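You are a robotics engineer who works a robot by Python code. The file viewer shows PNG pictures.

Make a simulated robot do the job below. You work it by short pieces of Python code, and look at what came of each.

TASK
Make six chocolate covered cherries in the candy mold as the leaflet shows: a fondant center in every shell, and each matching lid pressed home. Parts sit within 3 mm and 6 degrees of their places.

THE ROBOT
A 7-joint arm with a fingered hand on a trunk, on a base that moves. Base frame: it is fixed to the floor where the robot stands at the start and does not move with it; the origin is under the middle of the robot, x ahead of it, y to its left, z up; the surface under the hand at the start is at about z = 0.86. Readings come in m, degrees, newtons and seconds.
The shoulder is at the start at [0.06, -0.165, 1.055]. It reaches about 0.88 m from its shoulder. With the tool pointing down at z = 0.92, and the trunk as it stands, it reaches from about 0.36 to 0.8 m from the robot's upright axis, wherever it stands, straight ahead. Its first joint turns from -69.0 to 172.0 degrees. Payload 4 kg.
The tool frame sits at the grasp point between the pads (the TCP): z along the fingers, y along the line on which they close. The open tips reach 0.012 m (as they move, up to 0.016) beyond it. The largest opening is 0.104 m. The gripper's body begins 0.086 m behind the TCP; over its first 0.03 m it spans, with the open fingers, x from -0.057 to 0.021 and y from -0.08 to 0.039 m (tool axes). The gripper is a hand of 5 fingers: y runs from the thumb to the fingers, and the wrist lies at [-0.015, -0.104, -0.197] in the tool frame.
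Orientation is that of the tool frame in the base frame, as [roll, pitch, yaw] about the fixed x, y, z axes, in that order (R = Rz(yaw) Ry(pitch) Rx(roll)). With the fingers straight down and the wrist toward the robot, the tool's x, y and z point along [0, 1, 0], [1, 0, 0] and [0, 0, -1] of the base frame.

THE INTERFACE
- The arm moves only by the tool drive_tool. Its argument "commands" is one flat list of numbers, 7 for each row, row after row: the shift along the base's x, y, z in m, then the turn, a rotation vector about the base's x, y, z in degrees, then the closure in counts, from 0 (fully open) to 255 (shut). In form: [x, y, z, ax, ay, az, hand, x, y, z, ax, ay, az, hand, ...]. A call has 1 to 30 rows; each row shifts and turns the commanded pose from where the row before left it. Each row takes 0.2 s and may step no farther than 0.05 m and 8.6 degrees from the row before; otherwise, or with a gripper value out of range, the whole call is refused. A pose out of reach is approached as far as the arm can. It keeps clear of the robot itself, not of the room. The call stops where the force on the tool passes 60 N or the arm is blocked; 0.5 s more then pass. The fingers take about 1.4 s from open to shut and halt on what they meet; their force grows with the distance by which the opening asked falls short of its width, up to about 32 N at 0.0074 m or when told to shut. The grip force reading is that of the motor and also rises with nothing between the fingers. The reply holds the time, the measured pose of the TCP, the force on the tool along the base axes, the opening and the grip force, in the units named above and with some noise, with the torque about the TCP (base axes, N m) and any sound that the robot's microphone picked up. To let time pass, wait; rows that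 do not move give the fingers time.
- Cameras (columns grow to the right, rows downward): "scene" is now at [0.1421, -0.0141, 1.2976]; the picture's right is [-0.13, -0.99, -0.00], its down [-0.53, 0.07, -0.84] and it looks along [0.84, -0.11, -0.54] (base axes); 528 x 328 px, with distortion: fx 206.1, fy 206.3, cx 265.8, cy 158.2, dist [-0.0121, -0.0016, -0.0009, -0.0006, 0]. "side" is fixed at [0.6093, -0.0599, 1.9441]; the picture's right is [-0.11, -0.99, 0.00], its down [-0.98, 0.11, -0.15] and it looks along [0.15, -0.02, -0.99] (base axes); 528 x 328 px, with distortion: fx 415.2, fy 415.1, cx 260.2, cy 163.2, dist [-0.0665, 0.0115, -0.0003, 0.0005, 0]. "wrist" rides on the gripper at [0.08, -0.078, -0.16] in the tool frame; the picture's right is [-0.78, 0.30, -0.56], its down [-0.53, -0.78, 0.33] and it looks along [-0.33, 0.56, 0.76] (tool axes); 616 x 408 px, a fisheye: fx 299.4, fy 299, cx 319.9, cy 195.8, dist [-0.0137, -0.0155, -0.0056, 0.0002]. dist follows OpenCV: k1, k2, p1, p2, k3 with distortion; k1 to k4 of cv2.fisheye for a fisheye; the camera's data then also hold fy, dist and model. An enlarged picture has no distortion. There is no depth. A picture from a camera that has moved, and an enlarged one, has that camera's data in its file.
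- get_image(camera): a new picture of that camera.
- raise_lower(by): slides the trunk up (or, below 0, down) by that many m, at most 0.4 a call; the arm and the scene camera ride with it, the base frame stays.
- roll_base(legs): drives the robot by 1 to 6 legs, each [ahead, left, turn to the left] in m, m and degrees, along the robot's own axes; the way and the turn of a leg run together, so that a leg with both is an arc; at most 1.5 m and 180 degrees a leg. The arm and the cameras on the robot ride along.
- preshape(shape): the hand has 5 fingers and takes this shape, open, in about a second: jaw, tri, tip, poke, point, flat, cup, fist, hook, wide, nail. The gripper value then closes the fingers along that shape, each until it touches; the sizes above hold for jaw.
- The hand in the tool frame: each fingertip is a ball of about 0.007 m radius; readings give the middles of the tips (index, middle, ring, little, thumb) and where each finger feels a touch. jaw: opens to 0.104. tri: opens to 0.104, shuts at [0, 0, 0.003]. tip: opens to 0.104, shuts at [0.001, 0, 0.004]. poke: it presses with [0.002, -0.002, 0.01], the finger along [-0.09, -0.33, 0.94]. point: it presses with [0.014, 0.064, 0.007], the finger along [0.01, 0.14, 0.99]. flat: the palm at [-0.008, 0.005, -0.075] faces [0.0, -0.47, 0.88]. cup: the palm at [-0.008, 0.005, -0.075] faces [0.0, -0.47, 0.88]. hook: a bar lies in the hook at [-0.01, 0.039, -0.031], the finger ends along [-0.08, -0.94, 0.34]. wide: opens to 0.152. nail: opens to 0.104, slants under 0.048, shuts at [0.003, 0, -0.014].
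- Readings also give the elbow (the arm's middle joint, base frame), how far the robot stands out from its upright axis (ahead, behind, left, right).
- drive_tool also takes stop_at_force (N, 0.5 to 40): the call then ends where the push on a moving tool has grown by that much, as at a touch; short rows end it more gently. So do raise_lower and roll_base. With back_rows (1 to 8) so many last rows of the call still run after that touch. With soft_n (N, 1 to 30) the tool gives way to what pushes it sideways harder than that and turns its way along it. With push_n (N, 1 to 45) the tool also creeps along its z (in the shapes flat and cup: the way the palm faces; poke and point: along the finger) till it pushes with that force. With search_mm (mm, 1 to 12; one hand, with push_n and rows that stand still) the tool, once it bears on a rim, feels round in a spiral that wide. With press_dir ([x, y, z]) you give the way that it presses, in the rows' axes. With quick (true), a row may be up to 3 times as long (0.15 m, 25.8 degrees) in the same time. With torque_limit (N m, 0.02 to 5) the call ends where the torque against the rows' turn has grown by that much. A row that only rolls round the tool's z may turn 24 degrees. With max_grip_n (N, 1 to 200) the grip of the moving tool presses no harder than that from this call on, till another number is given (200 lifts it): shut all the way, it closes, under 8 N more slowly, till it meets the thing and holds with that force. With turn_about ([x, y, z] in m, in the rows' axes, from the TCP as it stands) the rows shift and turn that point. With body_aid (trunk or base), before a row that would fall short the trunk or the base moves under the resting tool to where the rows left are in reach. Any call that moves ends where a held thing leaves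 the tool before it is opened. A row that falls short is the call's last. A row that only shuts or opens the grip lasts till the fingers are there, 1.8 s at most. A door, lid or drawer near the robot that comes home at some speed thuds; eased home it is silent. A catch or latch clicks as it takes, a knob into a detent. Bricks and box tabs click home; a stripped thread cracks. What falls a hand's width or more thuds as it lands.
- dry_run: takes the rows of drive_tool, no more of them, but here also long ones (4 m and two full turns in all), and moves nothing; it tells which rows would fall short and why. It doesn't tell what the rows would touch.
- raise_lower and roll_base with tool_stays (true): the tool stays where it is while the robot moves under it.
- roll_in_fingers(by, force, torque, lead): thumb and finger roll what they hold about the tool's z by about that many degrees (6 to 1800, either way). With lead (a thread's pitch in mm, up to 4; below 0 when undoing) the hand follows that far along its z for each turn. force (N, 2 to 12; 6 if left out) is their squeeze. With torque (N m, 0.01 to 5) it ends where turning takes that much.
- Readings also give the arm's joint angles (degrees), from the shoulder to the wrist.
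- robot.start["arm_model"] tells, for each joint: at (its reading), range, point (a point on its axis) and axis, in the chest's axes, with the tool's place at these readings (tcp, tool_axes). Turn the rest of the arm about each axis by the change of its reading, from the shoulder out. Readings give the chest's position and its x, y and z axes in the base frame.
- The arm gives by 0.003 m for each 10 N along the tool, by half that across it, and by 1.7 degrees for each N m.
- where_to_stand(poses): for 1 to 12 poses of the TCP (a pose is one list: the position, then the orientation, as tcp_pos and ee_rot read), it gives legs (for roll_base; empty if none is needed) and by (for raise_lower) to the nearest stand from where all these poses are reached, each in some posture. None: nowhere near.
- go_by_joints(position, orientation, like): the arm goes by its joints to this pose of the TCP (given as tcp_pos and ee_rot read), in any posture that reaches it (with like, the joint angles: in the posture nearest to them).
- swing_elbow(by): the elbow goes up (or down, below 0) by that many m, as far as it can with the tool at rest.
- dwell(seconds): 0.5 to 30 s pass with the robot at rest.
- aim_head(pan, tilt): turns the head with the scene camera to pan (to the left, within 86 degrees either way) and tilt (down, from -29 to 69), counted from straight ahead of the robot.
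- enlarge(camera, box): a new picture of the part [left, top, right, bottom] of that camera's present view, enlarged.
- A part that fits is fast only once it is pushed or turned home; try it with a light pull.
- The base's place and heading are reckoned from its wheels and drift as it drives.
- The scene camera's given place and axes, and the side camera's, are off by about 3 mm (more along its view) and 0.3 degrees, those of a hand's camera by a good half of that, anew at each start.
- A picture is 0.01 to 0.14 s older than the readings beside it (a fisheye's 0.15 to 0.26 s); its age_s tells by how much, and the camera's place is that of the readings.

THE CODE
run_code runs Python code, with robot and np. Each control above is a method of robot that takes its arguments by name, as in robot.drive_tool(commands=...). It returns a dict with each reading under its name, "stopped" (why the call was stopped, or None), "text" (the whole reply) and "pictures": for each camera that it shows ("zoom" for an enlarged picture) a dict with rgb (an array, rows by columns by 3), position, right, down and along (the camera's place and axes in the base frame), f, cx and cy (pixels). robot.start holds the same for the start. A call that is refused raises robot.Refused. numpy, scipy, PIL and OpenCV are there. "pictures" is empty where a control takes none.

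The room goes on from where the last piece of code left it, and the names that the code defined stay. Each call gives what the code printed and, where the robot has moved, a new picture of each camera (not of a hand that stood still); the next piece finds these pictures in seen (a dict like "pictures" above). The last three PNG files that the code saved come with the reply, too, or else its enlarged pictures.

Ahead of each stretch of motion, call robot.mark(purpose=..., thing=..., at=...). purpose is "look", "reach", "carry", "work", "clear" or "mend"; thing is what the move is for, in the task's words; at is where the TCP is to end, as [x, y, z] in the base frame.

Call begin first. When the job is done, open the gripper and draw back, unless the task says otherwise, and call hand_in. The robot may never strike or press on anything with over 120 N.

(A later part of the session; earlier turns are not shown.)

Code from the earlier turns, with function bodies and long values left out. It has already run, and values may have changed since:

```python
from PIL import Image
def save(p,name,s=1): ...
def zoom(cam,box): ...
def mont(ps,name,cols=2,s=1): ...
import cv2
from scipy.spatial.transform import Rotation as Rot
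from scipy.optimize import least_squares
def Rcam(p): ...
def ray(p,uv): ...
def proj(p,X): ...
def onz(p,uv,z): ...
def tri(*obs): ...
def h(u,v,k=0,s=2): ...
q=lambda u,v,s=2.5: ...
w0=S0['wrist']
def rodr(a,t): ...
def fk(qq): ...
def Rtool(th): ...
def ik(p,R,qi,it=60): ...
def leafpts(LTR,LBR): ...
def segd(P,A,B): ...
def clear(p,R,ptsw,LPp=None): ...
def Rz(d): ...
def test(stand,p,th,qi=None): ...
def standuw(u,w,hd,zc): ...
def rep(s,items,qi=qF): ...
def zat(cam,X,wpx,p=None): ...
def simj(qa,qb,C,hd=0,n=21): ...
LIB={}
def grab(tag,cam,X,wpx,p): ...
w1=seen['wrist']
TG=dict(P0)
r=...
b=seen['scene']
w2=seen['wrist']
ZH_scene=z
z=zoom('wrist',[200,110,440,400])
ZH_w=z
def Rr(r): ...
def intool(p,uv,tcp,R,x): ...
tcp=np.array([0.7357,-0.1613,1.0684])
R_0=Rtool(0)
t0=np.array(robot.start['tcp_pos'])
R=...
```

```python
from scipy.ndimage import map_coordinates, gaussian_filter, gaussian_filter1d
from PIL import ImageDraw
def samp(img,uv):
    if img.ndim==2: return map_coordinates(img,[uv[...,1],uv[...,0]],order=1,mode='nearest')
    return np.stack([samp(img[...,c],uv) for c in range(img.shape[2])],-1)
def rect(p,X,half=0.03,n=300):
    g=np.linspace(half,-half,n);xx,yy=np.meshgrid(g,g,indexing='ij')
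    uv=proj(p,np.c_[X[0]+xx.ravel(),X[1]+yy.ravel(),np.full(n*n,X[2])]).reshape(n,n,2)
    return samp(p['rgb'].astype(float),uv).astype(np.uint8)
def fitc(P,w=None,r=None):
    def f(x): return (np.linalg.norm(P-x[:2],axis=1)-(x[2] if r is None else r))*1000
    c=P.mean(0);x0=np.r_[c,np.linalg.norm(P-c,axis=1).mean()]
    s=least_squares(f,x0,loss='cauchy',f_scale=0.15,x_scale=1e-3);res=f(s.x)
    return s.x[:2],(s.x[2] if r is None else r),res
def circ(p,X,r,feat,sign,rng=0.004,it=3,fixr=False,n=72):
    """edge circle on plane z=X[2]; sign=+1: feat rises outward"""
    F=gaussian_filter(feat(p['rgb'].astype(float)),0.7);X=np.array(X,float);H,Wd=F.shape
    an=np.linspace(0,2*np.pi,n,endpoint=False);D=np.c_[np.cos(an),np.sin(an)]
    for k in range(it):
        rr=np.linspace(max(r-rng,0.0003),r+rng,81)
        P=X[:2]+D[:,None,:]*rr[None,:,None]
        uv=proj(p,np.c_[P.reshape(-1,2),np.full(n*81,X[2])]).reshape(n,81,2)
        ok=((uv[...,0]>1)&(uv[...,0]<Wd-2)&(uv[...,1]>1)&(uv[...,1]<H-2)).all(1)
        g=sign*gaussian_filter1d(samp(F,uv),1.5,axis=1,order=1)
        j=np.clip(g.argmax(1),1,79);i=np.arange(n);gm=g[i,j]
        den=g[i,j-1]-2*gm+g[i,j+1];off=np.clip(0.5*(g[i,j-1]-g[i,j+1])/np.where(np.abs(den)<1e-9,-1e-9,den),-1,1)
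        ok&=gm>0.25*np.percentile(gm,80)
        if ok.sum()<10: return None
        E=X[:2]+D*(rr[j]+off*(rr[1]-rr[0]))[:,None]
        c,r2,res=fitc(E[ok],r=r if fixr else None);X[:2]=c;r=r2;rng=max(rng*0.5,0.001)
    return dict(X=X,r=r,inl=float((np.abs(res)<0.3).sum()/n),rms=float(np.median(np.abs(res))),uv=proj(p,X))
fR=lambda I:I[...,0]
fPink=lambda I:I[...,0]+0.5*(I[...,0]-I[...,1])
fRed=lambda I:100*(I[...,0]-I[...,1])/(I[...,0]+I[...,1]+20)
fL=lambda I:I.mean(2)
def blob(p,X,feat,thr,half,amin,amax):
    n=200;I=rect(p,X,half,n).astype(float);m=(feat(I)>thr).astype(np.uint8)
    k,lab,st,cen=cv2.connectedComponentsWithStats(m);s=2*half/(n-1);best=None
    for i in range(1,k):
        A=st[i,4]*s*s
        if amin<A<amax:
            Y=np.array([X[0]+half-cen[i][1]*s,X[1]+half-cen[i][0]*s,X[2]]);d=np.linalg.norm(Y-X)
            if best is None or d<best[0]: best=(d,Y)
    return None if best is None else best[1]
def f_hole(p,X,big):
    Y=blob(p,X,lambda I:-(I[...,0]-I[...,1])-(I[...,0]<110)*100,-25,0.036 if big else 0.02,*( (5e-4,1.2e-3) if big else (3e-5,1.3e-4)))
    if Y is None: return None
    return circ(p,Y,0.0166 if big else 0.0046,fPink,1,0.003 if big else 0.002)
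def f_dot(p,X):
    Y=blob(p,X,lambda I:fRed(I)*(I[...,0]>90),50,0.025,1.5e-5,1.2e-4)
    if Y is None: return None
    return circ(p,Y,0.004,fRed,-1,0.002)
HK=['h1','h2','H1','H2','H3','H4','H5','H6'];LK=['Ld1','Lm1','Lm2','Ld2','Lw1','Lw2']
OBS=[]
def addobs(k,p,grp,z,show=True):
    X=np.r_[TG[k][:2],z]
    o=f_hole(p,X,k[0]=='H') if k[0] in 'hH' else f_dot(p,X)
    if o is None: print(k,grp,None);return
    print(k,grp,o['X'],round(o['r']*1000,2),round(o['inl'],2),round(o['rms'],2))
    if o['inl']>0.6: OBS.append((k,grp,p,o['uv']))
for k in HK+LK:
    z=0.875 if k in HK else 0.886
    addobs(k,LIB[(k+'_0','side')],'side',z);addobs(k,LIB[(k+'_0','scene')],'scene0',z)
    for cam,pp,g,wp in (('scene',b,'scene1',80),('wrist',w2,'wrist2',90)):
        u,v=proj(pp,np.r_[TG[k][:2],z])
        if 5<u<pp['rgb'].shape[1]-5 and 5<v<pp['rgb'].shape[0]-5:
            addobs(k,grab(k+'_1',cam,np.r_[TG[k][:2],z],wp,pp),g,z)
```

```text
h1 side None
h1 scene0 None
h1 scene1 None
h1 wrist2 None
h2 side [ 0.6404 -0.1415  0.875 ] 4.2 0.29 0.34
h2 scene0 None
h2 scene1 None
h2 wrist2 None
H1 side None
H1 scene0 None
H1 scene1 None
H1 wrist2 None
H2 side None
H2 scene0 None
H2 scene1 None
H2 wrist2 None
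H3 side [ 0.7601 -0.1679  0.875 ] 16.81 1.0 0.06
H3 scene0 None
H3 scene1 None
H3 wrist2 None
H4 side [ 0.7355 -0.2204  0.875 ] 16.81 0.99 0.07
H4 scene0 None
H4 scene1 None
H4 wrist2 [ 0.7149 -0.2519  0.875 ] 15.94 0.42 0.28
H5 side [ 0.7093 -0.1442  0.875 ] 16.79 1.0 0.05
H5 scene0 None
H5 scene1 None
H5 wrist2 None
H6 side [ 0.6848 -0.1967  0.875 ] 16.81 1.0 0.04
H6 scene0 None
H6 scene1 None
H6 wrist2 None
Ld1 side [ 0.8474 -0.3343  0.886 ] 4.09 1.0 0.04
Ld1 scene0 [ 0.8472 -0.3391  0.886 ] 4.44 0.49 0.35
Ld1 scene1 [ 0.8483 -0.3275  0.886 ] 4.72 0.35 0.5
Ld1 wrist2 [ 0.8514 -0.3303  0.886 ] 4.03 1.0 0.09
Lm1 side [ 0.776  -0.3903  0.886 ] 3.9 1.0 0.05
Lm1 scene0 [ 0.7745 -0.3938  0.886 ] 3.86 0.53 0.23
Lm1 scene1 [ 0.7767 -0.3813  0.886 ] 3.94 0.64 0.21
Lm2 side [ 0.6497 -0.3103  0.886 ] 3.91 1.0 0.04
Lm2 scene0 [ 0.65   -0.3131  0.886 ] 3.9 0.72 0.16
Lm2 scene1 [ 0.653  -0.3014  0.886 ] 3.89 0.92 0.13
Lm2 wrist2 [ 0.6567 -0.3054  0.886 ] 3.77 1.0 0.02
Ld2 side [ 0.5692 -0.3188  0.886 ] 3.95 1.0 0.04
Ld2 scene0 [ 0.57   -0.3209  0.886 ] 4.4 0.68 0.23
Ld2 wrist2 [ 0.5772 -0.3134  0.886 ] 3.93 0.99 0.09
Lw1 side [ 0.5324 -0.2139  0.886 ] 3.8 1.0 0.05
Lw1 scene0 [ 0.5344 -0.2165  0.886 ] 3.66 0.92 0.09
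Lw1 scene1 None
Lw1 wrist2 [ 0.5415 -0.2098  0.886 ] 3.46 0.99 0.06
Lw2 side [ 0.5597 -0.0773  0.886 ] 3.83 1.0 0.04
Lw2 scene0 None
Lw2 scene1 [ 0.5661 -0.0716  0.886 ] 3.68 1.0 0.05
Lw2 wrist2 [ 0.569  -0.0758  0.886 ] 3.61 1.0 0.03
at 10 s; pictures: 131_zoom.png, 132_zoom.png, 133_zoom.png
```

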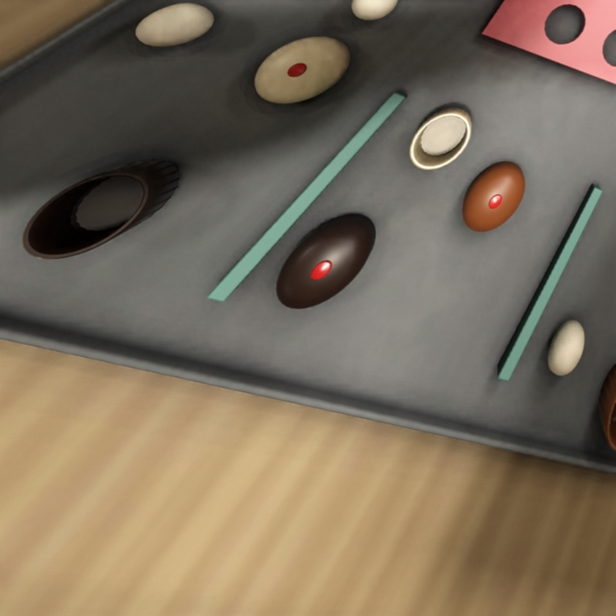

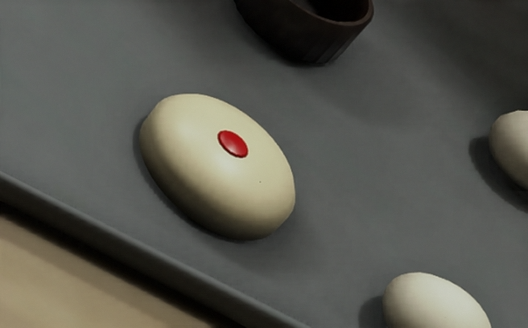

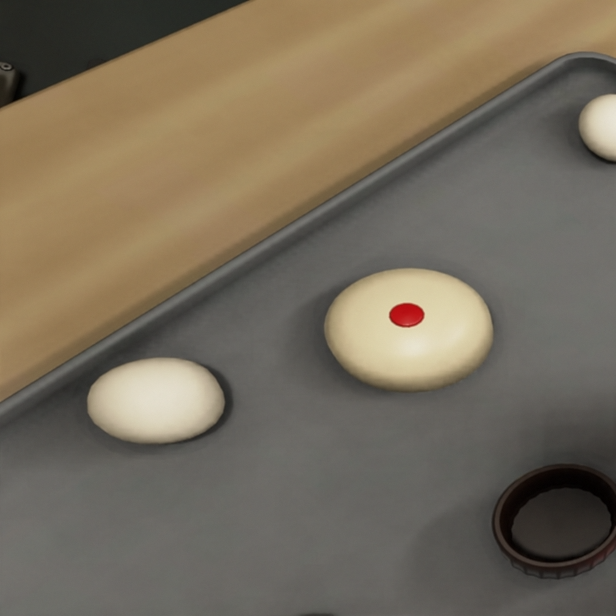

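```python
def holefeat(I):
    pk=I[...,0]-I[...,1]; ref=np.percentile(I[...,0][pk>25],70) if (pk>25).any() else 200
    return ((pk<22)|(I[...,0]<0.7*ref))*1.0
def f_hole(p,X,big):
    Y=blob(p,X,holefeat,0.5,0.036 if big else 0.02,*( (5e-4,1.2e-3) if big else (3e-5,1.3e-4)))
    if Y is None: return None
    return circ(p,Y,0.0166 if big else 0.0046,fPink,1,0.003 if big else 0.002)
OBS=[]
for k in HK+LK:
    z=0.875 if k in HK else 0.886
    for key,g in (((k+'_0','side'),'side'),((k+'_0','scene'),'scene0'),((k+'_1','scene'),'scene1'),((k+'_1','wrist'),'wrist2')):
        if key in LIB: addobs(k,LIB[key],g,z)
    addobs(k,w1,'wrist1',z);addobs(k,w0,'wrist0',z)
```

```text
h1 side [ 0.8355 -0.2351  0.875 ] 4.83 1.0 0.04
h1 scene0 [ 0.8402 -0.2416  0.875 ] 4.56 0.71 0.16
h1 scene1 [ 0.8396 -0.2317  0.875 ] 4.64 0.81 0.11
h1 wrist2 None
h1 wrist1 None
h1 wrist0 None
h2 side [ 0.6599 -0.1532  0.875 ] 4.81 1.0 0.04
h2 scene0 [ 0.6653 -0.1583  0.875 ] 4.7 0.97 0.1
h2 scene1 [ 0.6661 -0.1492  0.875 ] 4.7 0.97 0.06
h2 wrist2 [ 0.6675 -0.1503  0.875 ] 4.74 1.0 0.03
h2 wrist1 [ 0.6586 -0.1577  0.875 ] 2.76 0.46 0.38
h2 wrist0 [ 0.6619 -0.1529  0.875 ] 2.88 0.57 0.26
H1 side [ 0.8107 -0.1914  0.875 ] 16.8 0.99 0.05
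H1 scene0 [ 0.8157 -0.1978  0.875 ] 16.67 0.86 0.09
H1 scene1 [ 0.8154 -0.1885  0.875 ] 16.62 0.86 0.12
H1 wrist2 [ 0.8166 -0.1889  0.875 ] 16.64 1.0 0.05
H1 wrist1 None
H1 wrist0 None
H2 side [ 0.7862 -0.244   0.875 ] 16.81 1.0 0.07
H2 scene0 [ 0.7905 -0.2498  0.875 ] 16.63 0.85 0.15
H2 scene1 [ 0.7905 -0.2401  0.875 ] 16.54 0.81 0.12
H2 wrist2 None
H2 wrist1 None
H2 wrist0 None
H3 side [ 0.7601 -0.1679  0.875 ] 16.81 1.0 0.06
H3 scene0 [ 0.7651 -0.1739  0.875 ] 16.7 0.86 0.1
H3 scene1 [ 0.7655 -0.1647  0.875 ] 16.62 0.88 0.12
H3 wrist2 [ 0.7665 -0.1653  0.875 ] 16.65 1.0 0.05
H3 wrist1 [ 0.757  -0.1718  0.875 ] 15.44 0.31 0.53
H3 wrist0 None
H4 side [ 0.7355 -0.2204  0.875 ] 16.81 0.99 0.07
H4 scene0 [ 0.74   -0.2258  0.875 ] 16.65 0.82 0.12
H4 scene1 [ 0.7402 -0.2161  0.875 ] 16.59 0.86 0.12
H4 wrist2 [ 0.7419 -0.2171  0.875 ] 16.63 1.0 0.06
H4 wrist1 None
H4 wrist0 [ 0.7137 -0.2499  0.875 ] 12.1 0.38 0.03
H5 side [ 0.7093 -0.1442  0.875 ] 16.79 1.0 0.05
H5 scene0 [ 0.7145 -0.1499  0.875 ] 16.73 0.82 0.11
H5 scene1 [ 0.7152 -0.1408  0.875 ] 16.58 0.92 0.09
H5 wrist2 [ 0.7164 -0.1417  0.875 ] 16.64 1.0 0.06
H5 wrist1 [ 0.7074 -0.1486  0.875 ] 15.64 0.36 0.48
H5 wrist0 [ 0.7102 -0.1447  0.875 ] 15.58 0.36 0.42
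H6 side [ 0.6848 -0.1967  0.875 ] 16.81 1.0 0.04
H6 scene0 [ 0.6896 -0.2018  0.875 ] 16.7 0.88 0.11
H6 scene1 [ 0.6903 -0.1923  0.875 ] 16.58 0.89 0.09
H6 wrist2 [ 0.6919 -0.1935  0.875 ] 16.61 1.0 0.06
H6 wrist1 [ 0.6831 -0.1998  0.875 ] 15.67 0.43 0.38
H6 wrist0 [ 0.6852 -0.1963  0.875 ] 15.77 0.36 0.52
Ld1 side [ 0.8474 -0.3343  0.886 ] 4.09 1.0 0.04
Ld1 scene0 [ 0.8472 -0.3391  0.886 ] 4.44 0.49 0.35
Ld1 scene1 [ 0.8483 -0.3275  0.886 ] 4.72 0.35 0.5
Ld1 wrist2 [ 0.8514 -0.3303  0.886 ] 4.03 1.0 0.09
Ld1 wrist1 None
Ld1 wrist0 None
Lm1 side [ 0.776  -0.3903  0.886 ] 3.9 1.0 0.05
Lm1 scene0 [ 0.7745 -0.3938  0.886 ] 3.86 0.53 0.23
Lm1 scene1 [ 0.7767 -0.3813  0.886 ] 3.94 0.64 0.21
Lm1 wrist1 None
Lm1 wrist0 None
Lm2 side [ 0.6497 -0.3103  0.886 ] 3.91 1.0 0.04
Lm2 scene0 [ 0.65   -0.3131  0.886 ] 3.9 0.72 0.16
Lm2 scene1 [ 0.653  -0.3014  0.886 ] 3.89 0.92 0.13
Lm2 wrist2 [ 0.6567 -0.3054  0.886 ] 3.77 1.0 0.02
Lm2 wrist1 None
Lm2 wrist0 None
Ld2 side [ 0.5692 -0.3188  0.886 ] 3.95 1.0 0.04
Ld2 scene0 [ 0.57   -0.3209  0.886 ] 4.4 0.68 0.23
Ld2 wrist2 [ 0.5772 -0.3134  0.886 ] 3.93 0.99 0.09
Ld2 wrist1 None
Ld2 wrist0 None
Lw1 side [ 0.5324 -0.2139  0.886 ] 3.8 1.0 0.05
Lw1 scene0 [ 0.5344 -0.2165  0.886 ] 3.66 0.92 0.09
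Lw1 scene1 None
Lw1 wrist2 [ 0.5415 -0.2098  0.886 ] 3.46 0.99 0.06
Lw1 wrist1 None
Lw1 wrist0 None
Lw2 side [ 0.5597 -0.0773  0.886 ] 3.83 1.0 0.04
Lw2 scene0 None
Lw2 scene1 [ 0.5661 -0.0716  0.886 ] 3.68 1.0 0.05
Lw2 wrist2 [ 0.569  -0.0758  0.886 ] 3.61 1.0 0.03
Lw2 wrist1 None
Lw2 wrist0 None
at 10 s; pictures: none, as the robot has not moved
```

```python
ST8={'tcp':np.array([0.7357,-0.1613,1.0684]),'R':Rot.from_euler('xyz',[179.7,-0.1,154.7],degrees=True).as_matrix(),'c':0}
LOG=[]
def upd(r,verbose=True):
    ST8['tcp']=np.array(r['tcp_pos']);ST8['R']=Rr(r);ST8['r']=r;LOG.append({k:v for k,v in r.items() if k!='pictures'})
    if verbose:
        print('t',r['time'],'tcp',r['tcp_pos'],'rot',r['ee_rot'],'F',r['force'],'gap',r['finger_gap'],'gf',r['gripper_force'],'q',r['joint angles'],'el',r['elbow'],'STOP:',r['stopped'])
        known=('time','tcp_pos','ee_rot','force:','ft_torque','finger_gap','gripper_force','shape','fingertips','joint angles','elbow','trunk travel','robot x','stands out','chest','head pan')
        for l in r['text'].split('\n'):
            if not l.startswith(known): print('   >',l)
    return r
def curve(pts,rad=0.03):
    pts=[np.array(p,float) for p in pts];out=[pts[0]]
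    for i in range(1,len(pts)-1):
        A,B,C=pts[i-1],pts[i],pts[i+1];la=np.linalg.norm(B-A);lc=np.linalg.norm(C-B)
        if la<1e-6 or lc<1e-6: continue
        ra=min(rad,la*0.5);rc=min(rad,lc*0.5);A2=B+(A-B)/la*ra;C2=B+(C-B)/lc*rc
        for t in np.linspace(0,1,9): out.append((1-t)**2*A2+2*t*(1-t)*B+t*t*C2)
    out.append(pts[-1]);return np.array(out)
def rows_to(pts,Rt=None,c=None,v=0.035,w=7.0,rad=0.03,rspan=(0,1),cspan=(0,1),nmin=2):
    P=curve([ST8['tcp']]+list(pts),rad);s=np.r_[0,np.cumsum(np.linalg.norm(np.diff(P,axis=0),axis=1))];L=s[-1]
    rv=np.zeros(3) if Rt is None else Rot.from_matrix(Rt@ST8['R'].T).as_rotvec(degrees=True)
    c0=ST8['c'];c=c0 if c is None else c
    for n in range(nmin,31):
        k=np.arange(n)+0.5;vel=np.minimum(1,np.minimum(k,n-k)/2.0);f=np.r_[0,np.cumsum(vel)]/vel.sum()
        fr=np.clip((f-rspan[0])/(rspan[1]-rspan[0]),0,1)
        if np.diff(f).max()*L<=v and np.diff(fr).max()*np.linalg.norm(rv)<=w: break
    Q=np.array([np.interp(f*L,s,P[:,i]) for i in range(3)]).T if L>1e-9 else np.tile(P[0],(n+1,1))
    fc=np.clip((f-cspan[0])/(cspan[1]-cspan[0]),0,1)
    return np.c_[np.diff(Q,axis=0),np.diff(fr)[:,None]*rv,np.round(c0+(c-c0)*fc[1:])]
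def drive(rows,verbose=True,**kw):
    rows=np.array(rows,float).reshape(-1,7)
    r=robot.drive_tool(commands=[float(x) for x in rows.ravel()],**kw);ST8['c']=rows[-1,6];return upd(r,verbose)
def go(pts,th=None,c=None,dk={},Rt=None,**kw):
    return drive(rows_to(pts,Rtool(th) if th is not None else Rt,c,**kw),**dk)
def mark(p,t,at): robot.mark(purpose=p,thing=t,at=[round(float(x),4) for x in at])
MCc=np.array([0.754,-0.191])
mark('reach','candy mold',[*MCc,0.878])
r=upd(robot.preshape(shape='tip'));print(r['fingertips'])
r=go([[*MCc,0.98],[*MCc,0.915]],th=64.6,c=150);print(r['fingertips'])
```

```text
t 11.0 tcp [0.7356, -0.1614, 1.0683] rot [179.7, -0.1, 154.7] F [-0.5, 1.0, -0.6] gap 0.0994 gf 0.0 q [93.3, 75.3, -52.7, 74.0, 112.3, -107.2, -47.2] el [0.4514, -0.2421, 1.0711] STOP: None
[[0.0004, 0.0578, 0.0014], [-0.0096, -0.0025, -0.044], [-0.026, -0.007, -0.0508], [-0.0371, -0.0093, -0.0571], [0.0007, -0.0602, 0.002]]
t 12.9 tcp [0.7536, -0.1905, 0.9162] rot [-179.6, -0.1, 154.5] F [0.0, 0.0, 0.2] gap 0.0445 gf 0.1 q [71.9, 82.8, -57.7, 76.4, 117.3, -87.4, -63.4] el [0.4124, -0.2568, 1.0437] STOP: None
   > joints allow a turn about the tool's z of: [150.0, -40.0]
[[0.0009, 0.0278, 0.0042], [-0.0092, -0.0037, -0.0466], [-0.0251, -0.0059, -0.0553], [-0.0361, -0.0079, -0.0623], [0.0005, -0.0319, 0.0038]]
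at 13 s; pictures: scene, wrist, side
```

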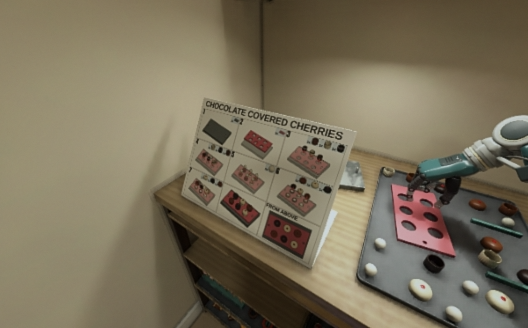

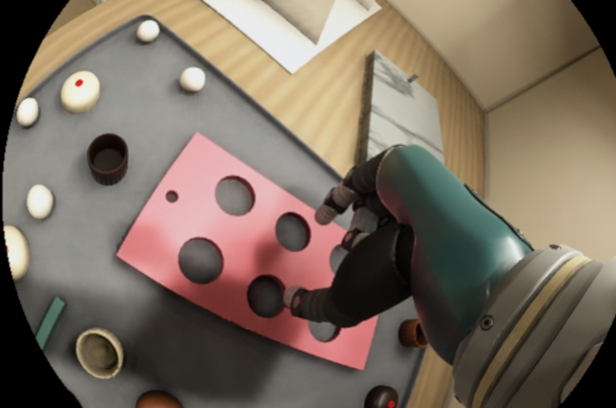

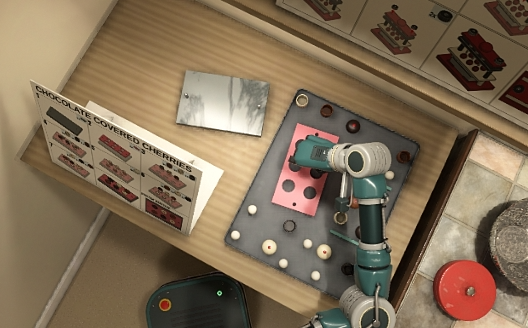

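```python
w3=seen['wrist'];b3=seen['scene']
import io,contextlib
with contextlib.redirect_stdout(io.StringIO()):
    for k in HK+LK:
        z=0.875 if k in HK else 0.886
        u,v=proj(w3,np.r_[TG[k][:2]+[0.006,0.003],z])
        if 15<u<600 and 15<v<395: addobs(k,grab(k+'_3','wrist',np.r_[TG[k][:2]+[0.006,0.003],z],130,w3),'wrist3',z)
print([(k,g) for k,g,_,_ in OBS if g=='wrist3'])
def corr(p,d):
    """d: shift (camera axes, m) and turn (camera axes, rad)"""
    Rc=Rcam(p);R2=Rc@Rot.from_rotvec(d[3:6]).as_matrix();o=dict(p)
    o['position']=p['position']+Rc@d[:3];o['right'],o['down'],o['along']=R2.T;return o
def moved(p,T):
    Rm=rodr(np.array([0,0,1.]),T[2]);o=dict(p);c=np.array([0.7,-0.1,0])
    o['position']=Rm@(p['position']-c)+c+np.r_[T[:2],0]
    for k in('right','down','along'): o[k]=Rm@p[k]
    return o
def cam_of(g,p,x):
    if g=='side': return moved(corr(p,x[0:6]),x[18:21])
    if g=='scene0': return moved(corr(p,x[6:12]),x[18:21])
    if g.startswith('scene'): return corr(p,x[6:12])
    if g in('wrist0','wrist1'): return moved(corr(p,x[12:18]),x[18:21])
    return corr(p,x[12:18])
SIG=np.r_[[.003,.003,.005],[.0052]*3,[.003,.003,.005],[.0052]*3,[.0017,.0017,.003],[.003]*3,[.02,.02,.02]]
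def BA(verbose=True,jit=0.0003):
    keys=sorted({k for k,_,_,_ in OBS if sum(o[0]==k for o in OBS)>1});ob=[o for o in OBS if o[0] in keys]
    gs=sorted({o[1] for o in ob if o[1]!='side'})
    X0=np.array([tri(*[(p,uv) for k2,g,p,uv in ob if k2==k])[0] for k in keys]);n=21+3*len(gs)
    loc=[]
    for k,g,p,uv in ob:
        d=ray(p,uv)[1]@Rcam(p);loc.append(d)
    def f(x,parts=False):
        X=x[n:].reshape(-1,3);res=[]
        for (k,g,p,uv),d in zip(ob,loc):
            c=cam_of(g,{a_:p[a_] for a_ in('position','right','down','along')},x)
            o=c['position']+(x[21+3*gs.index(g):24+3*gs.index(g)] if g!='side' else 0)
            res.append(np.cross(X[keys.index(k)]-o,Rcam(c)@d))
        res=np.array(res)
        if parts: return res
        return np.r_[res.ravel()/0.00015,x[:21]/SIG,x[21:n]/jit]
    s=least_squares(f,np.r_[np.zeros(n),X0.ravel()],x_scale=1e-3,loss='soft_l1',f_scale=2)
    x=s.x;res=f(x,True)
    if verbose:
        print('side',x[:3]*1e3,np.degrees(x[3:6]));print('scene',x[6:9]*1e3,np.degrees(x[9:12]));print('wrist',x[12:15]*1e3,np.degrees(x[15:18]));print('T',x[18:20]*1e3,np.degrees(x[20]))
        for g in ['side']+gs: print(g,round(float(np.sqrt(np.mean([r_@r_ for r_,o in zip(res,ob) if o[1]==g])))*1e3,2),x[21+3*gs.index(g):24+3*gs.index(g)]*1e3 if g!='side' else '')
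    return x[:21],dict(zip(keys,x[n:].reshape(-1,3)))
CX,PX=BA()
for k,v in PX.items(): print(k,v)
z=zat('scene',ST8['tcp']-[0,0,0.01],70,b3);save(z,'a.png',2);ZH_scene=z
z=zat('wrist',ST8['tcp'],200,w3);save(z,'b.png',1.6);ZH_w=z
```

```text
[('h2', 'wrist3'), ('H5', 'wrist3'), ('Lw2', 'wrist3')]
side [-0.0568 -1.681  -0.6012] [0.1913 0.0934 0.2591]
scene [-3.7071  1.4082 -3.7764] [-0.3036 -0.0056 -0.312 ]
wrist [ 0.1541  1.0192 -1.4364] [-0.1588 -0.252  -0.0033]
T [0.8012 3.0967] 0.030758256712360217
side 0.07 
scene0 0.06 [-0.0155  0.0018 -0.0023]
scene1 0.06 [-0.0016  0.0318 -0.0023]
wrist2 0.06 [-0.3711 -0.3883 -0.1551]
wrist3 0.04 [0.3734 0.3365 0.1551]
H1 [ 0.8174 -0.1917  0.8687]
H2 [ 0.7925 -0.2445  0.8688]
H3 [ 0.7665 -0.1677  0.8688]
H4 [ 0.7415 -0.2204  0.8689]
H5 [ 0.7154 -0.1437  0.8689]
H6 [ 0.6906 -0.1964  0.8691]
Ld1 [ 0.8543 -0.3364  0.8779]
Ld2 [ 0.5735 -0.3192  0.8783]
Lm1 [ 0.782  -0.3927  0.8775]
Lm2 [ 0.6549 -0.3111  0.8779]
Lw1 [ 0.5369 -0.2132  0.8782]
Lw2 [ 0.565  -0.0757  0.878 ]
h1 [ 0.8423 -0.2358  0.8686]
h2 [ 0.6657 -0.1525  0.8692]
at 13 s; pictures: a.png, b.png
```

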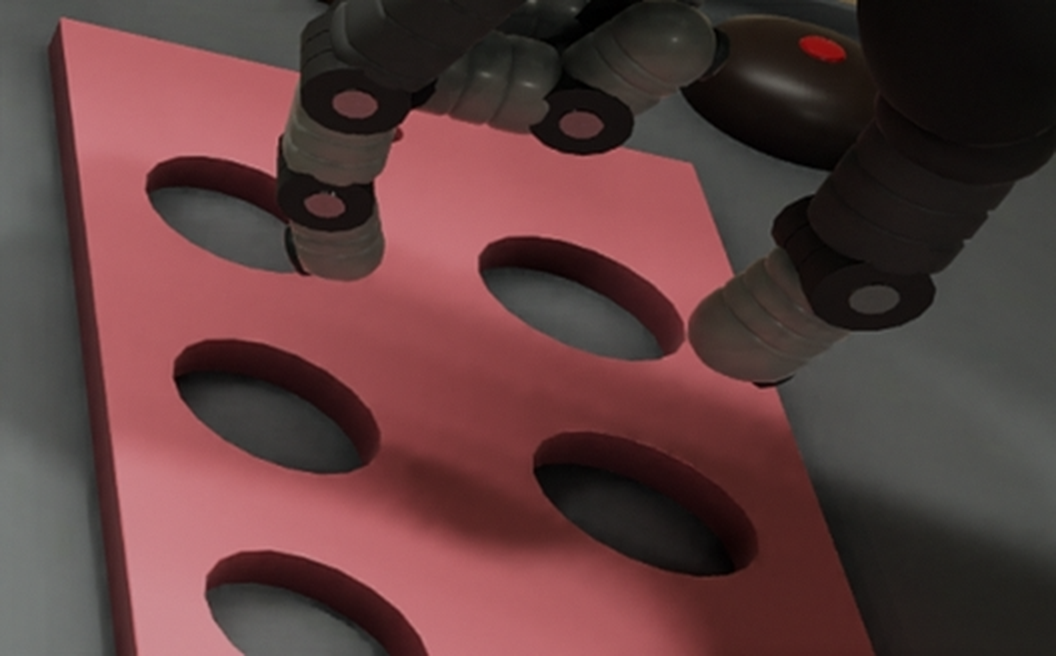

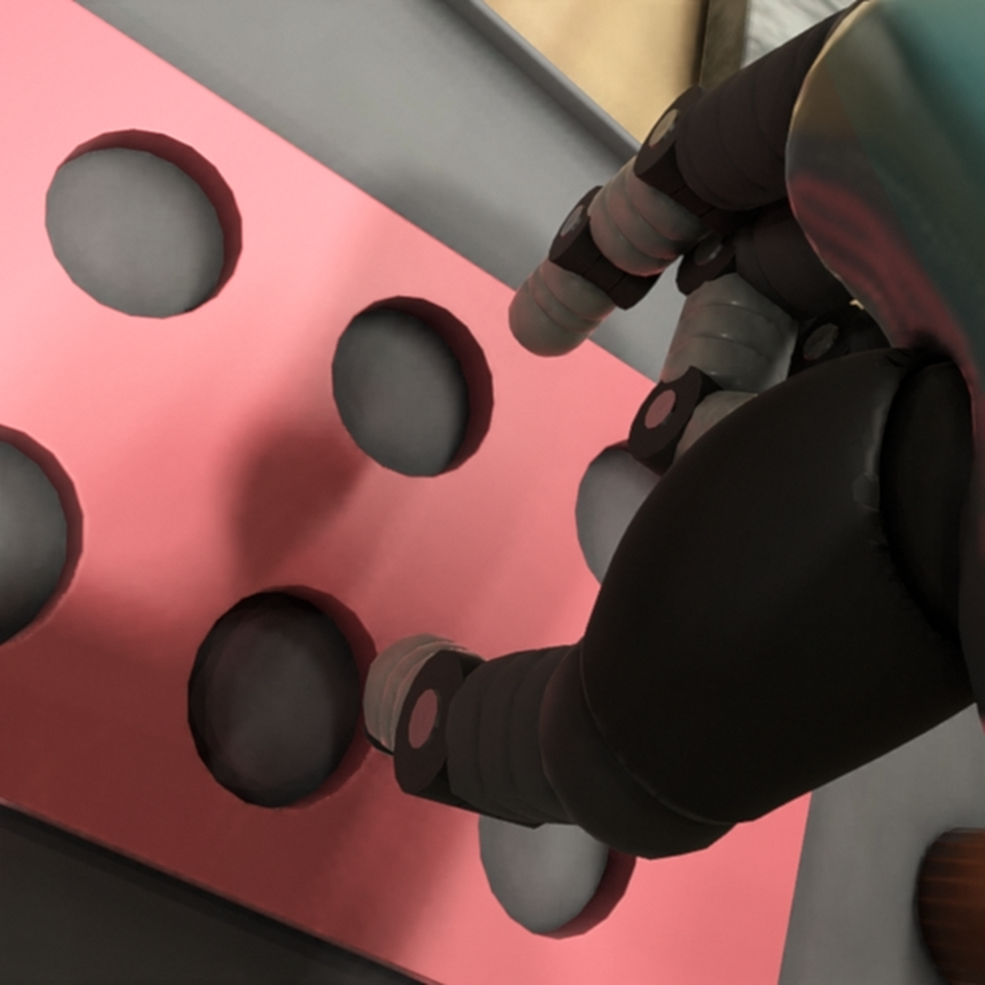

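```python
def cw(p): return corr(p,CX[12:18])
def cs(p): return corr(p,CX[6:12])
def cd(p): return moved(corr(p,CX[0:6]),CX[18:21])
def tips(r=None):
    r=r or ST8['r'];return np.array(r['tcp_pos'])+np.array(r['fingertips'])@Rr(r).T
def draw(p,curves,s=2,cols=('lime','cyan','yellow','magenta','red','white')):
    im=Image.fromarray(p['rgb']).resize((int(p['rgb'].shape[1]*s),int(p['rgb'].shape[0]*s)),Image.LANCZOS);d=ImageDraw.Draw(im)
    for i,C in enumerate(curves):
        uv=np.atleast_2d(proj(p,C));uv=(uv+.5)*s-.5
        for u,v in uv: d.ellipse([u-1,v-1,u+1,v+1],fill=cols[i%len(cols)])
    return np.array(im)
def ring(X,r,n=48,R=np.eye(3)):
    an=np.linspace(0,2*np.pi,n,endpoint=False);return np.array(X)+np.c_[r*np.cos(an),r*np.sin(an),0*an]@R.T
def ball(p,X,r,n=36):
    d=np.array(X)-p['position'];L=np.linalg.norm(d);d/=L;e1=np.cross(d,[0.3,0.1,1]);e1/=np.linalg.norm(e1);e2=np.cross(d,e1)
    return ring(X-d*r*r/L,r*np.sqrt(1-r*r/L/L),n,np.c_[e1,e2,d])
T=tips()
for p,n,s in((cs(ZH_scene),'a.png',2),(cw(ZH_w),'b.png',1.6)):
    Image.fromarray(draw(p,[ball(p,T[0],0.007),ball(p,T[4],0.008),ring(PX['H3'],0.0168),ring(PX['H4'],0.0168)],s)).save(n)
```

```text
at 13 s; pictures: a.png, b.png
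```

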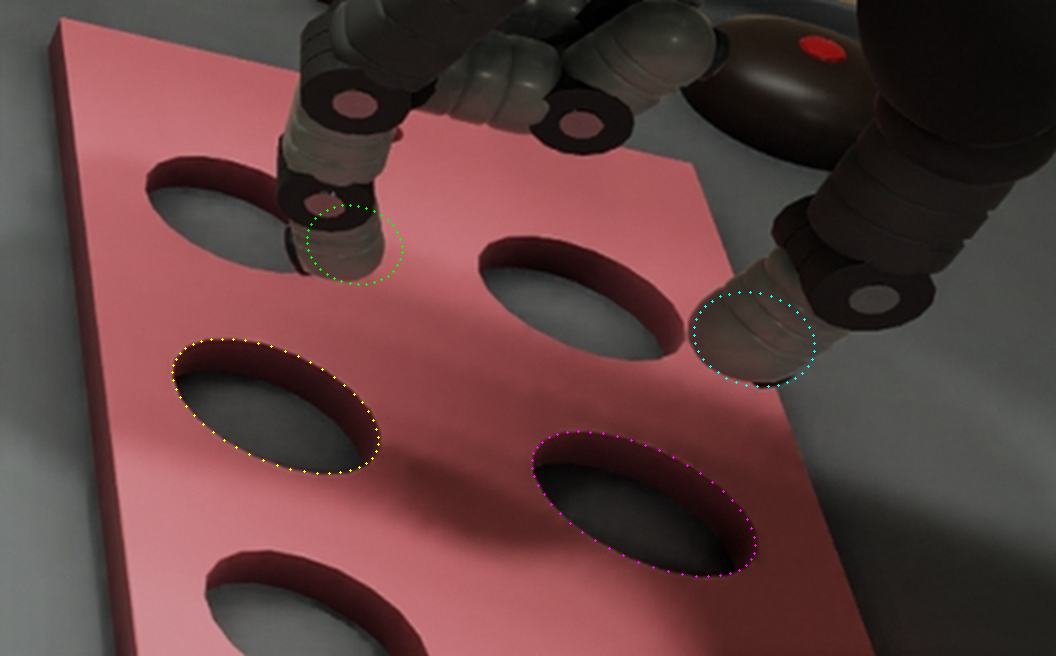

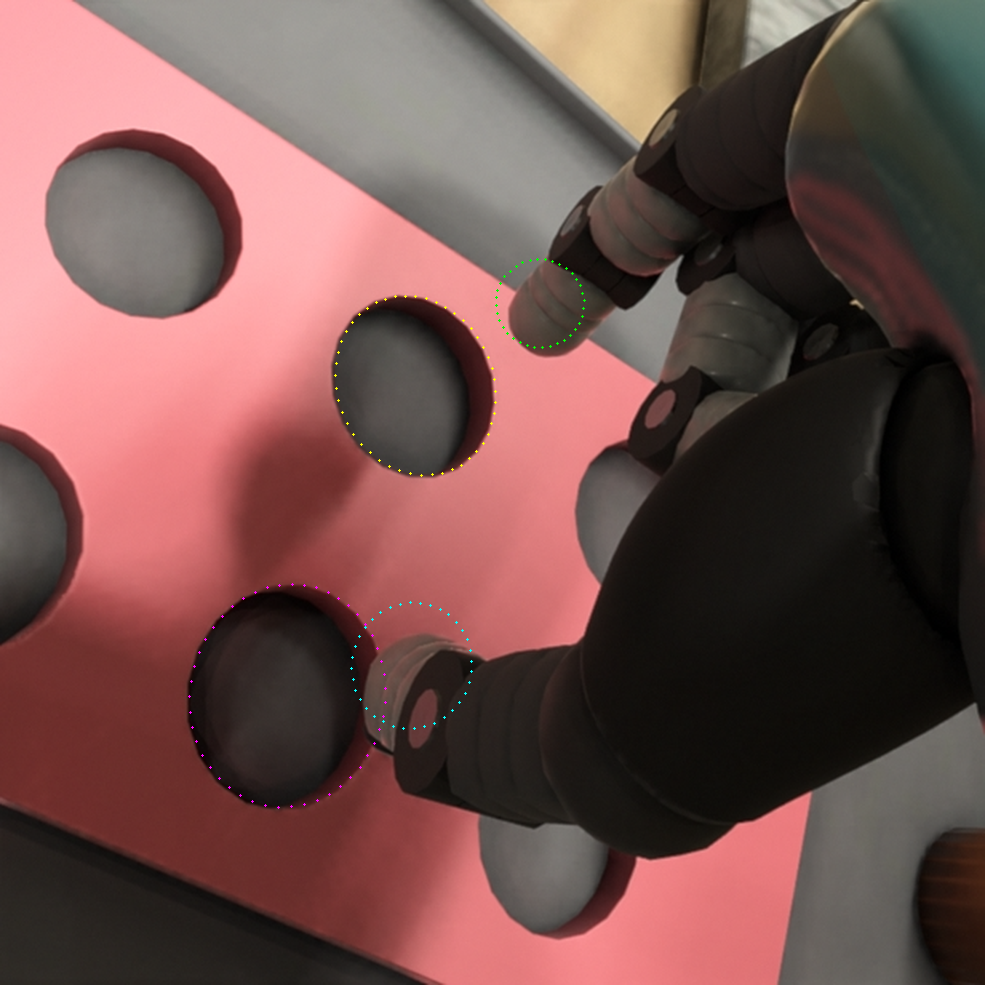

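```python
for n,u1,u2,i in [('index',(337,243),(549,316),0),('thumb',(748,334),(424,696),4)]:
    X,e=tri((cs(ZH_scene),h(*u1)),(cw(ZH_w),h(*u2,s=1.6)));print(n,X,(X-ST8['tcp'])@ST8['R'],ST8['r']['fingertips'][i],e)
R=ST8['R'];p=w3
print((p['position']-ST8['tcp'])@R,(R.T@Rcam(p)).T.ravel(),ST8['r']['ee_rot'])
```

```text
index [ 0.7687 -0.1657  0.9084] [-0.003   0.0289  0.0076] [0.0009, 0.0278, 0.0042] [0.0, 0.0]
thumb [ 0.7434 -0.2229  0.9092] [-0.0048 -0.0336  0.0072] [0.0005, -0.0319, 0.0038] [0.4, 0.4]
[ 0.0791 -0.0783 -0.1598] [-0.7744  0.2966 -0.5589 -0.5369 -0.7755  0.3323 -0.3349  0.5574  0.7597] [-179.6, -0.1, 154.5]
at 13 s; pictures: none, as the robot has not moved
```

```python
xy=ST8['tcp'][:2]+[-0.001,0]
r=go([[*xy,0.882]],th=64.6,v=0.015)
r=drive([[0,0,-0.003,0,0,0,150]]*5,stop_at_force=2.0);print(r['text'])
z=zat('scene',ST8['tcp'],60);save(z,'a.png',2);ZH_scene=z
z=zat('wrist',ST8['tcp'],200);save(z,'b.png',1.6);ZH_w=z
```

```text
t 14.1 tcp [0.7543, -0.1909, 0.8825] rot [179.7, 0.1, 154.7] F [-0.2, 0.0, 1.0] gap 0.0421 gf 0.2 q [67.2, 84.0, -59.3, 77.2, 119.9, -81.9, -66.9] el [0.4065, -0.2589, 1.04] STOP: None
   > joints allow a turn about the tool's z of: [150.0, -100.0]
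t 15.3 tcp [0.7541, -0.1907, 0.8765] rot [179.7, 0.0, 154.7] F [0.3, -0.6, 0.2] gap 0.0424 gf 0.0 q [66.4, 84.2, -59.5, 77.4, 120.2, -81.1, -67.4] el [0.402, -0.2582, 1.0433] STOP: stopped in row 4: the force on the tool changed by as much as was asked; the commanded pose now lies on the row's line, as far along as the tool got
   > joints allow a turn about the tool's z of: [150.0, -110.0]
   > stopped in row 4: the force on the tool changed by as much as was asked; the commanded pose now lies on the row's line, as far along as the tool got
time: 15.3
tcp_pos: [0.7541, -0.1907, 0.8765]
ee_rot: [179.7, 0.0, 154.7]
force: [0.3, -0.6, 0.2]
ft_torque: [0.01, 0.01, -0.02]
finger_gap: 0.0424
gripper_force: 0.0
shape: tip
fingertips: [[0.0005, 0.0284, 0.0042], [-0.0092, -0.0037, -0.0466], [-0.0251, -0.0059, -0.0553], [-0.0358, -0.0081, -0.0613], [-0.0007, -0.0305, 0.0033]]
joint angles: [66.4, 84.2, -59.5, 77.4, 120.2, -81.1, -67.4]
elbow: [0.402, -0.2582, 1.0433]
joints allow a turn about the tool's z of: [150.0, -110.0]
trunk travel left (down, up): [-0.548, 0.362]
robot x, y, heading: [0.2408, 0.2305, 5.7]
stands out: [0.532, 0.24, 0.24, 0.626]
chest position: [0.2427, 0.2264, 1.0537]
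chest axes: [[0.9949, 0.1006, -0.0016], [-0.1006, 0.9949, 0.0044], [0.002, -0.0042, 1.0]]
head pan, tilt: [-7.5, 32.4]
stopped in row 4: the force on the tool changed by as much as was asked; the commanded pose now lies on the row's line, as far along as the tool got
at 15 s; pictures: scene, wrist, side, a.png, b.png
```

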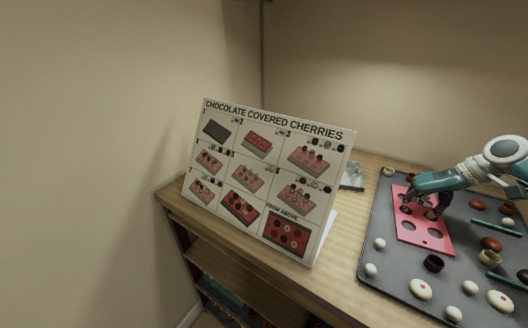

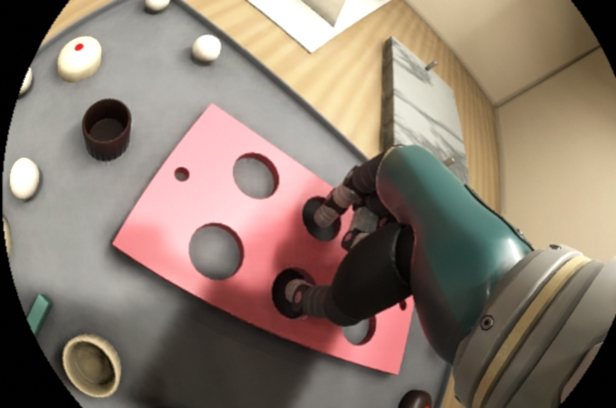

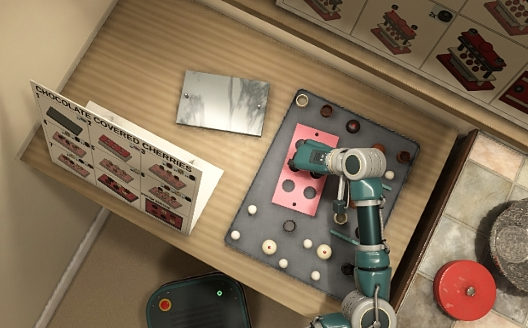

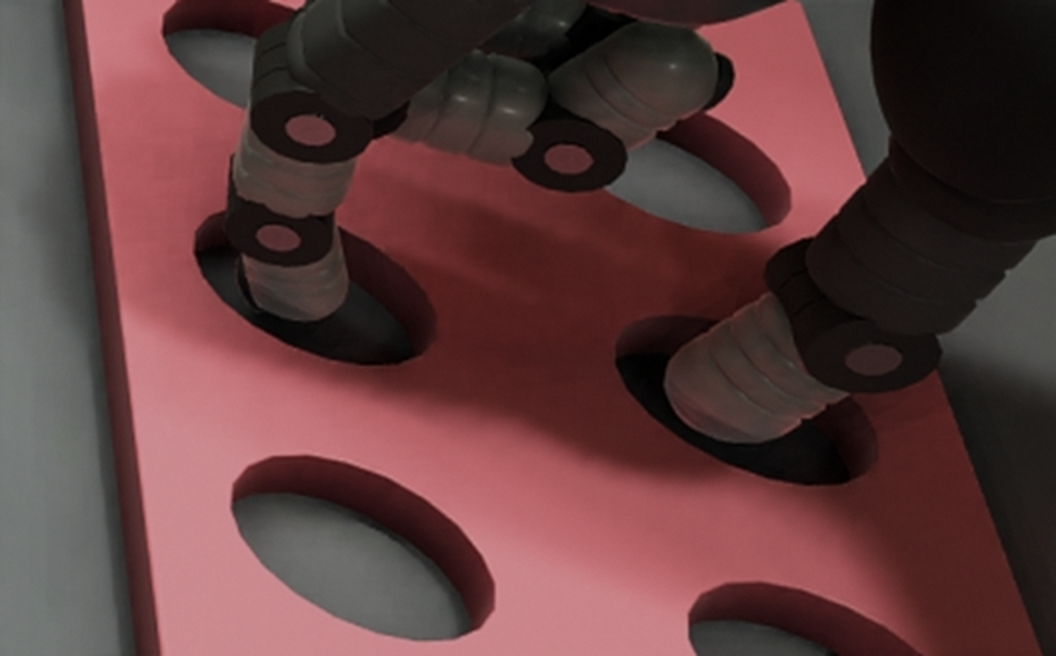

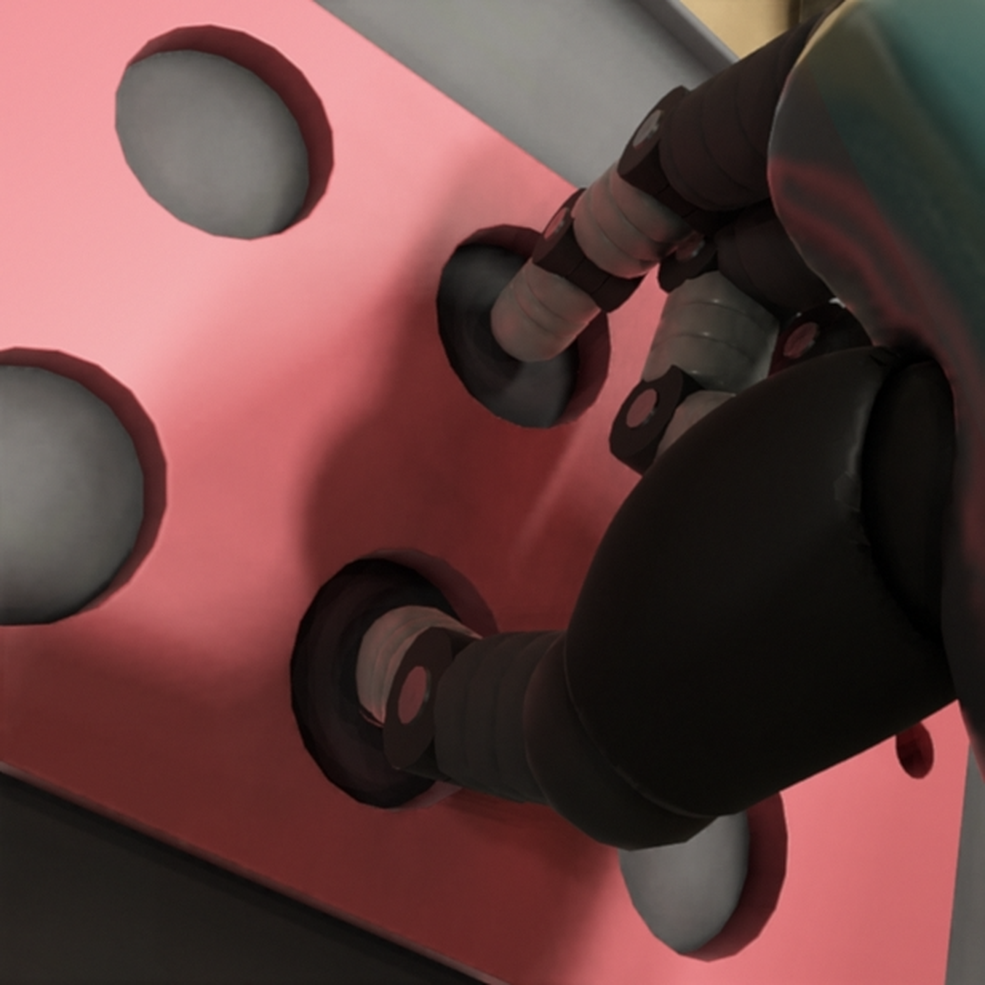

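```python
r=drive([[0,0,-0.0008,0,0,0,150],[0,0,0,0,0,0,255],[0,0,0,0,0,0,255]],max_grip_n=18);print(r['fingertips'])
z=zat('scene',ST8['tcp'],60);save(z,'a.png',2);ZH_scene=z
z=zat('wrist',ST8['tcp'],200);save(z,'b.png',1.6);ZH_w=z
```

```text
t 16.4 tcp [0.7543, -0.1902, 0.8769] rot [179.5, 0.1, 154.7] F [0.3, -0.7, 2.5] gap 0.0209 gf 0.1 q [66.4, 84.2, -59.5, 77.3, 120.3, -81.1, -67.5] el [0.4015, -0.2569, 1.0424] STOP: None
   > mean force: [0.32, 0.26, 2.85]
   > touch: [[0.003, 0.0201, 0.0126], -, -, -, [0.0006, -0.0164, 0.0048]]
   > joints allow a turn about the tool's z of: [150.0, -110.0]
[[0.0001, 0.0177, 0.0058], [-0.0092, -0.0037, -0.0466], [-0.0251, -0.0059, -0.0553], [-0.0358, -0.0081, -0.0613], [-0.0003, -0.0214, 0.0034]]
at 16 s; pictures: scene, wrist, side, a.png, b.png
```

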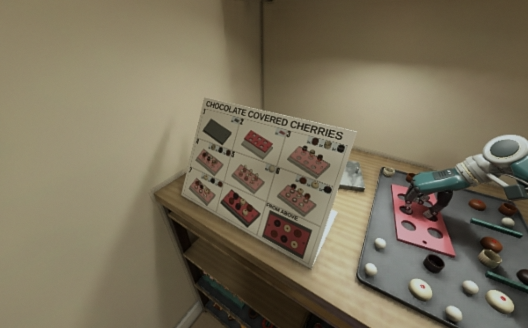

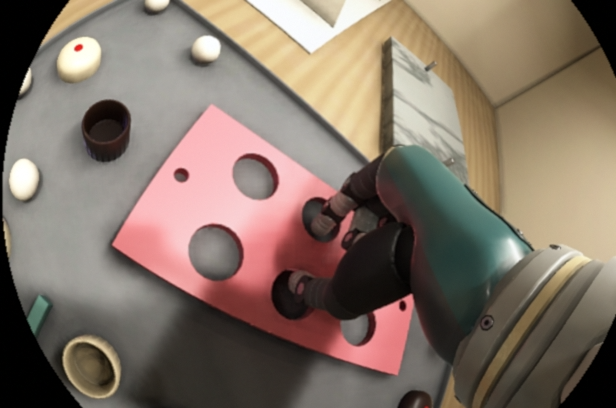

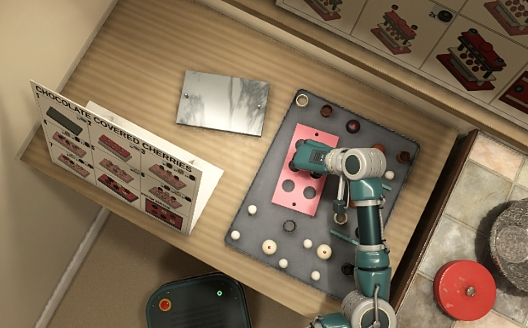

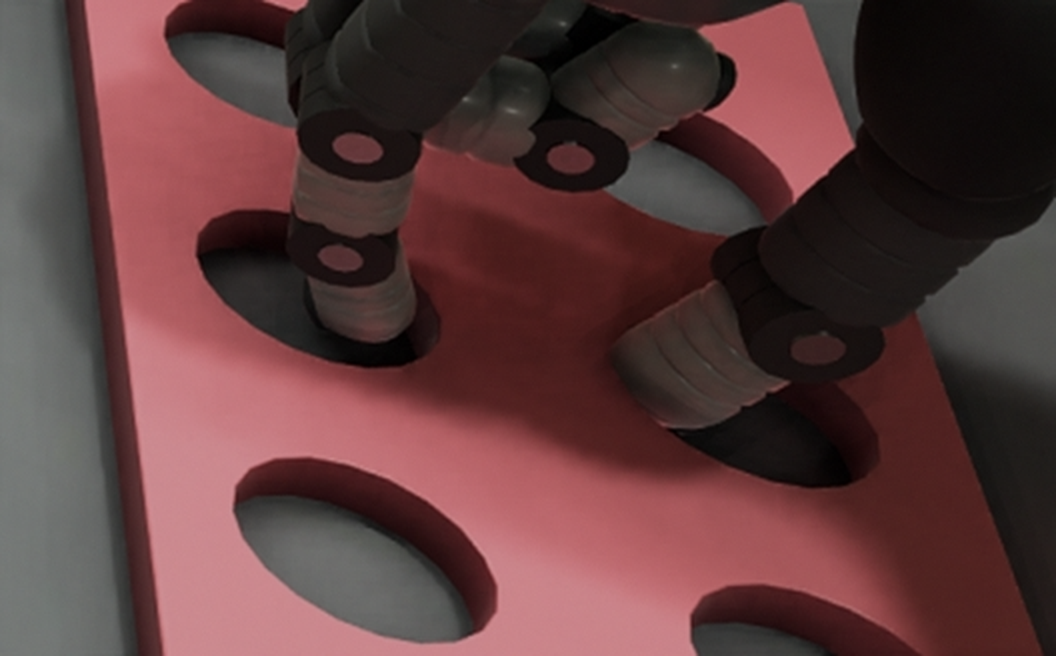

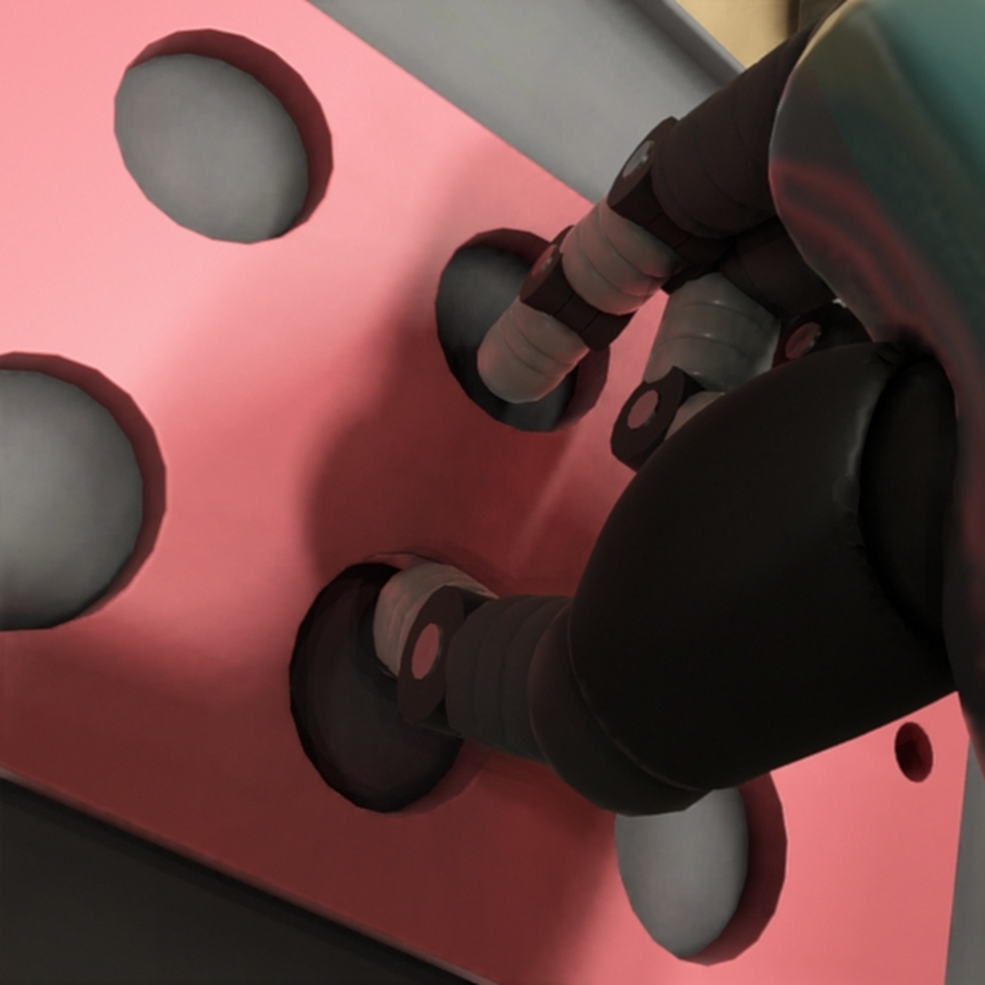

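```python
r=upd(robot.dwell(seconds=0.5));print(r['fingertips'])
```

```text
t 16.9 tcp [0.7541, -0.1902, 0.8758] rot [179.4, 0.1, 154.7] F [0.7, 1.7, 2.5] gap 0.0166 gf 18.3 q [66.4, 84.1, -59.5, 77.3, 120.3, -81.1, -67.5] el [0.4015, -0.2569, 1.0424] STOP: None
   > mean force: [0.61, 0.56, 3.65]
   > touch: [[0.0008, 0.0113, 0.0055], -, -, -, [-0.0004, -0.0145, 0.0037]]
[[0.0005, 0.0138, 0.0051], [-0.0093, -0.0042, -0.049], [-0.0245, -0.0074, -0.0569], [-0.0372, -0.0075, -0.063], [0.0001, -0.0192, 0.0036]]
at 17 s; pictures: scene, wrist, side
```

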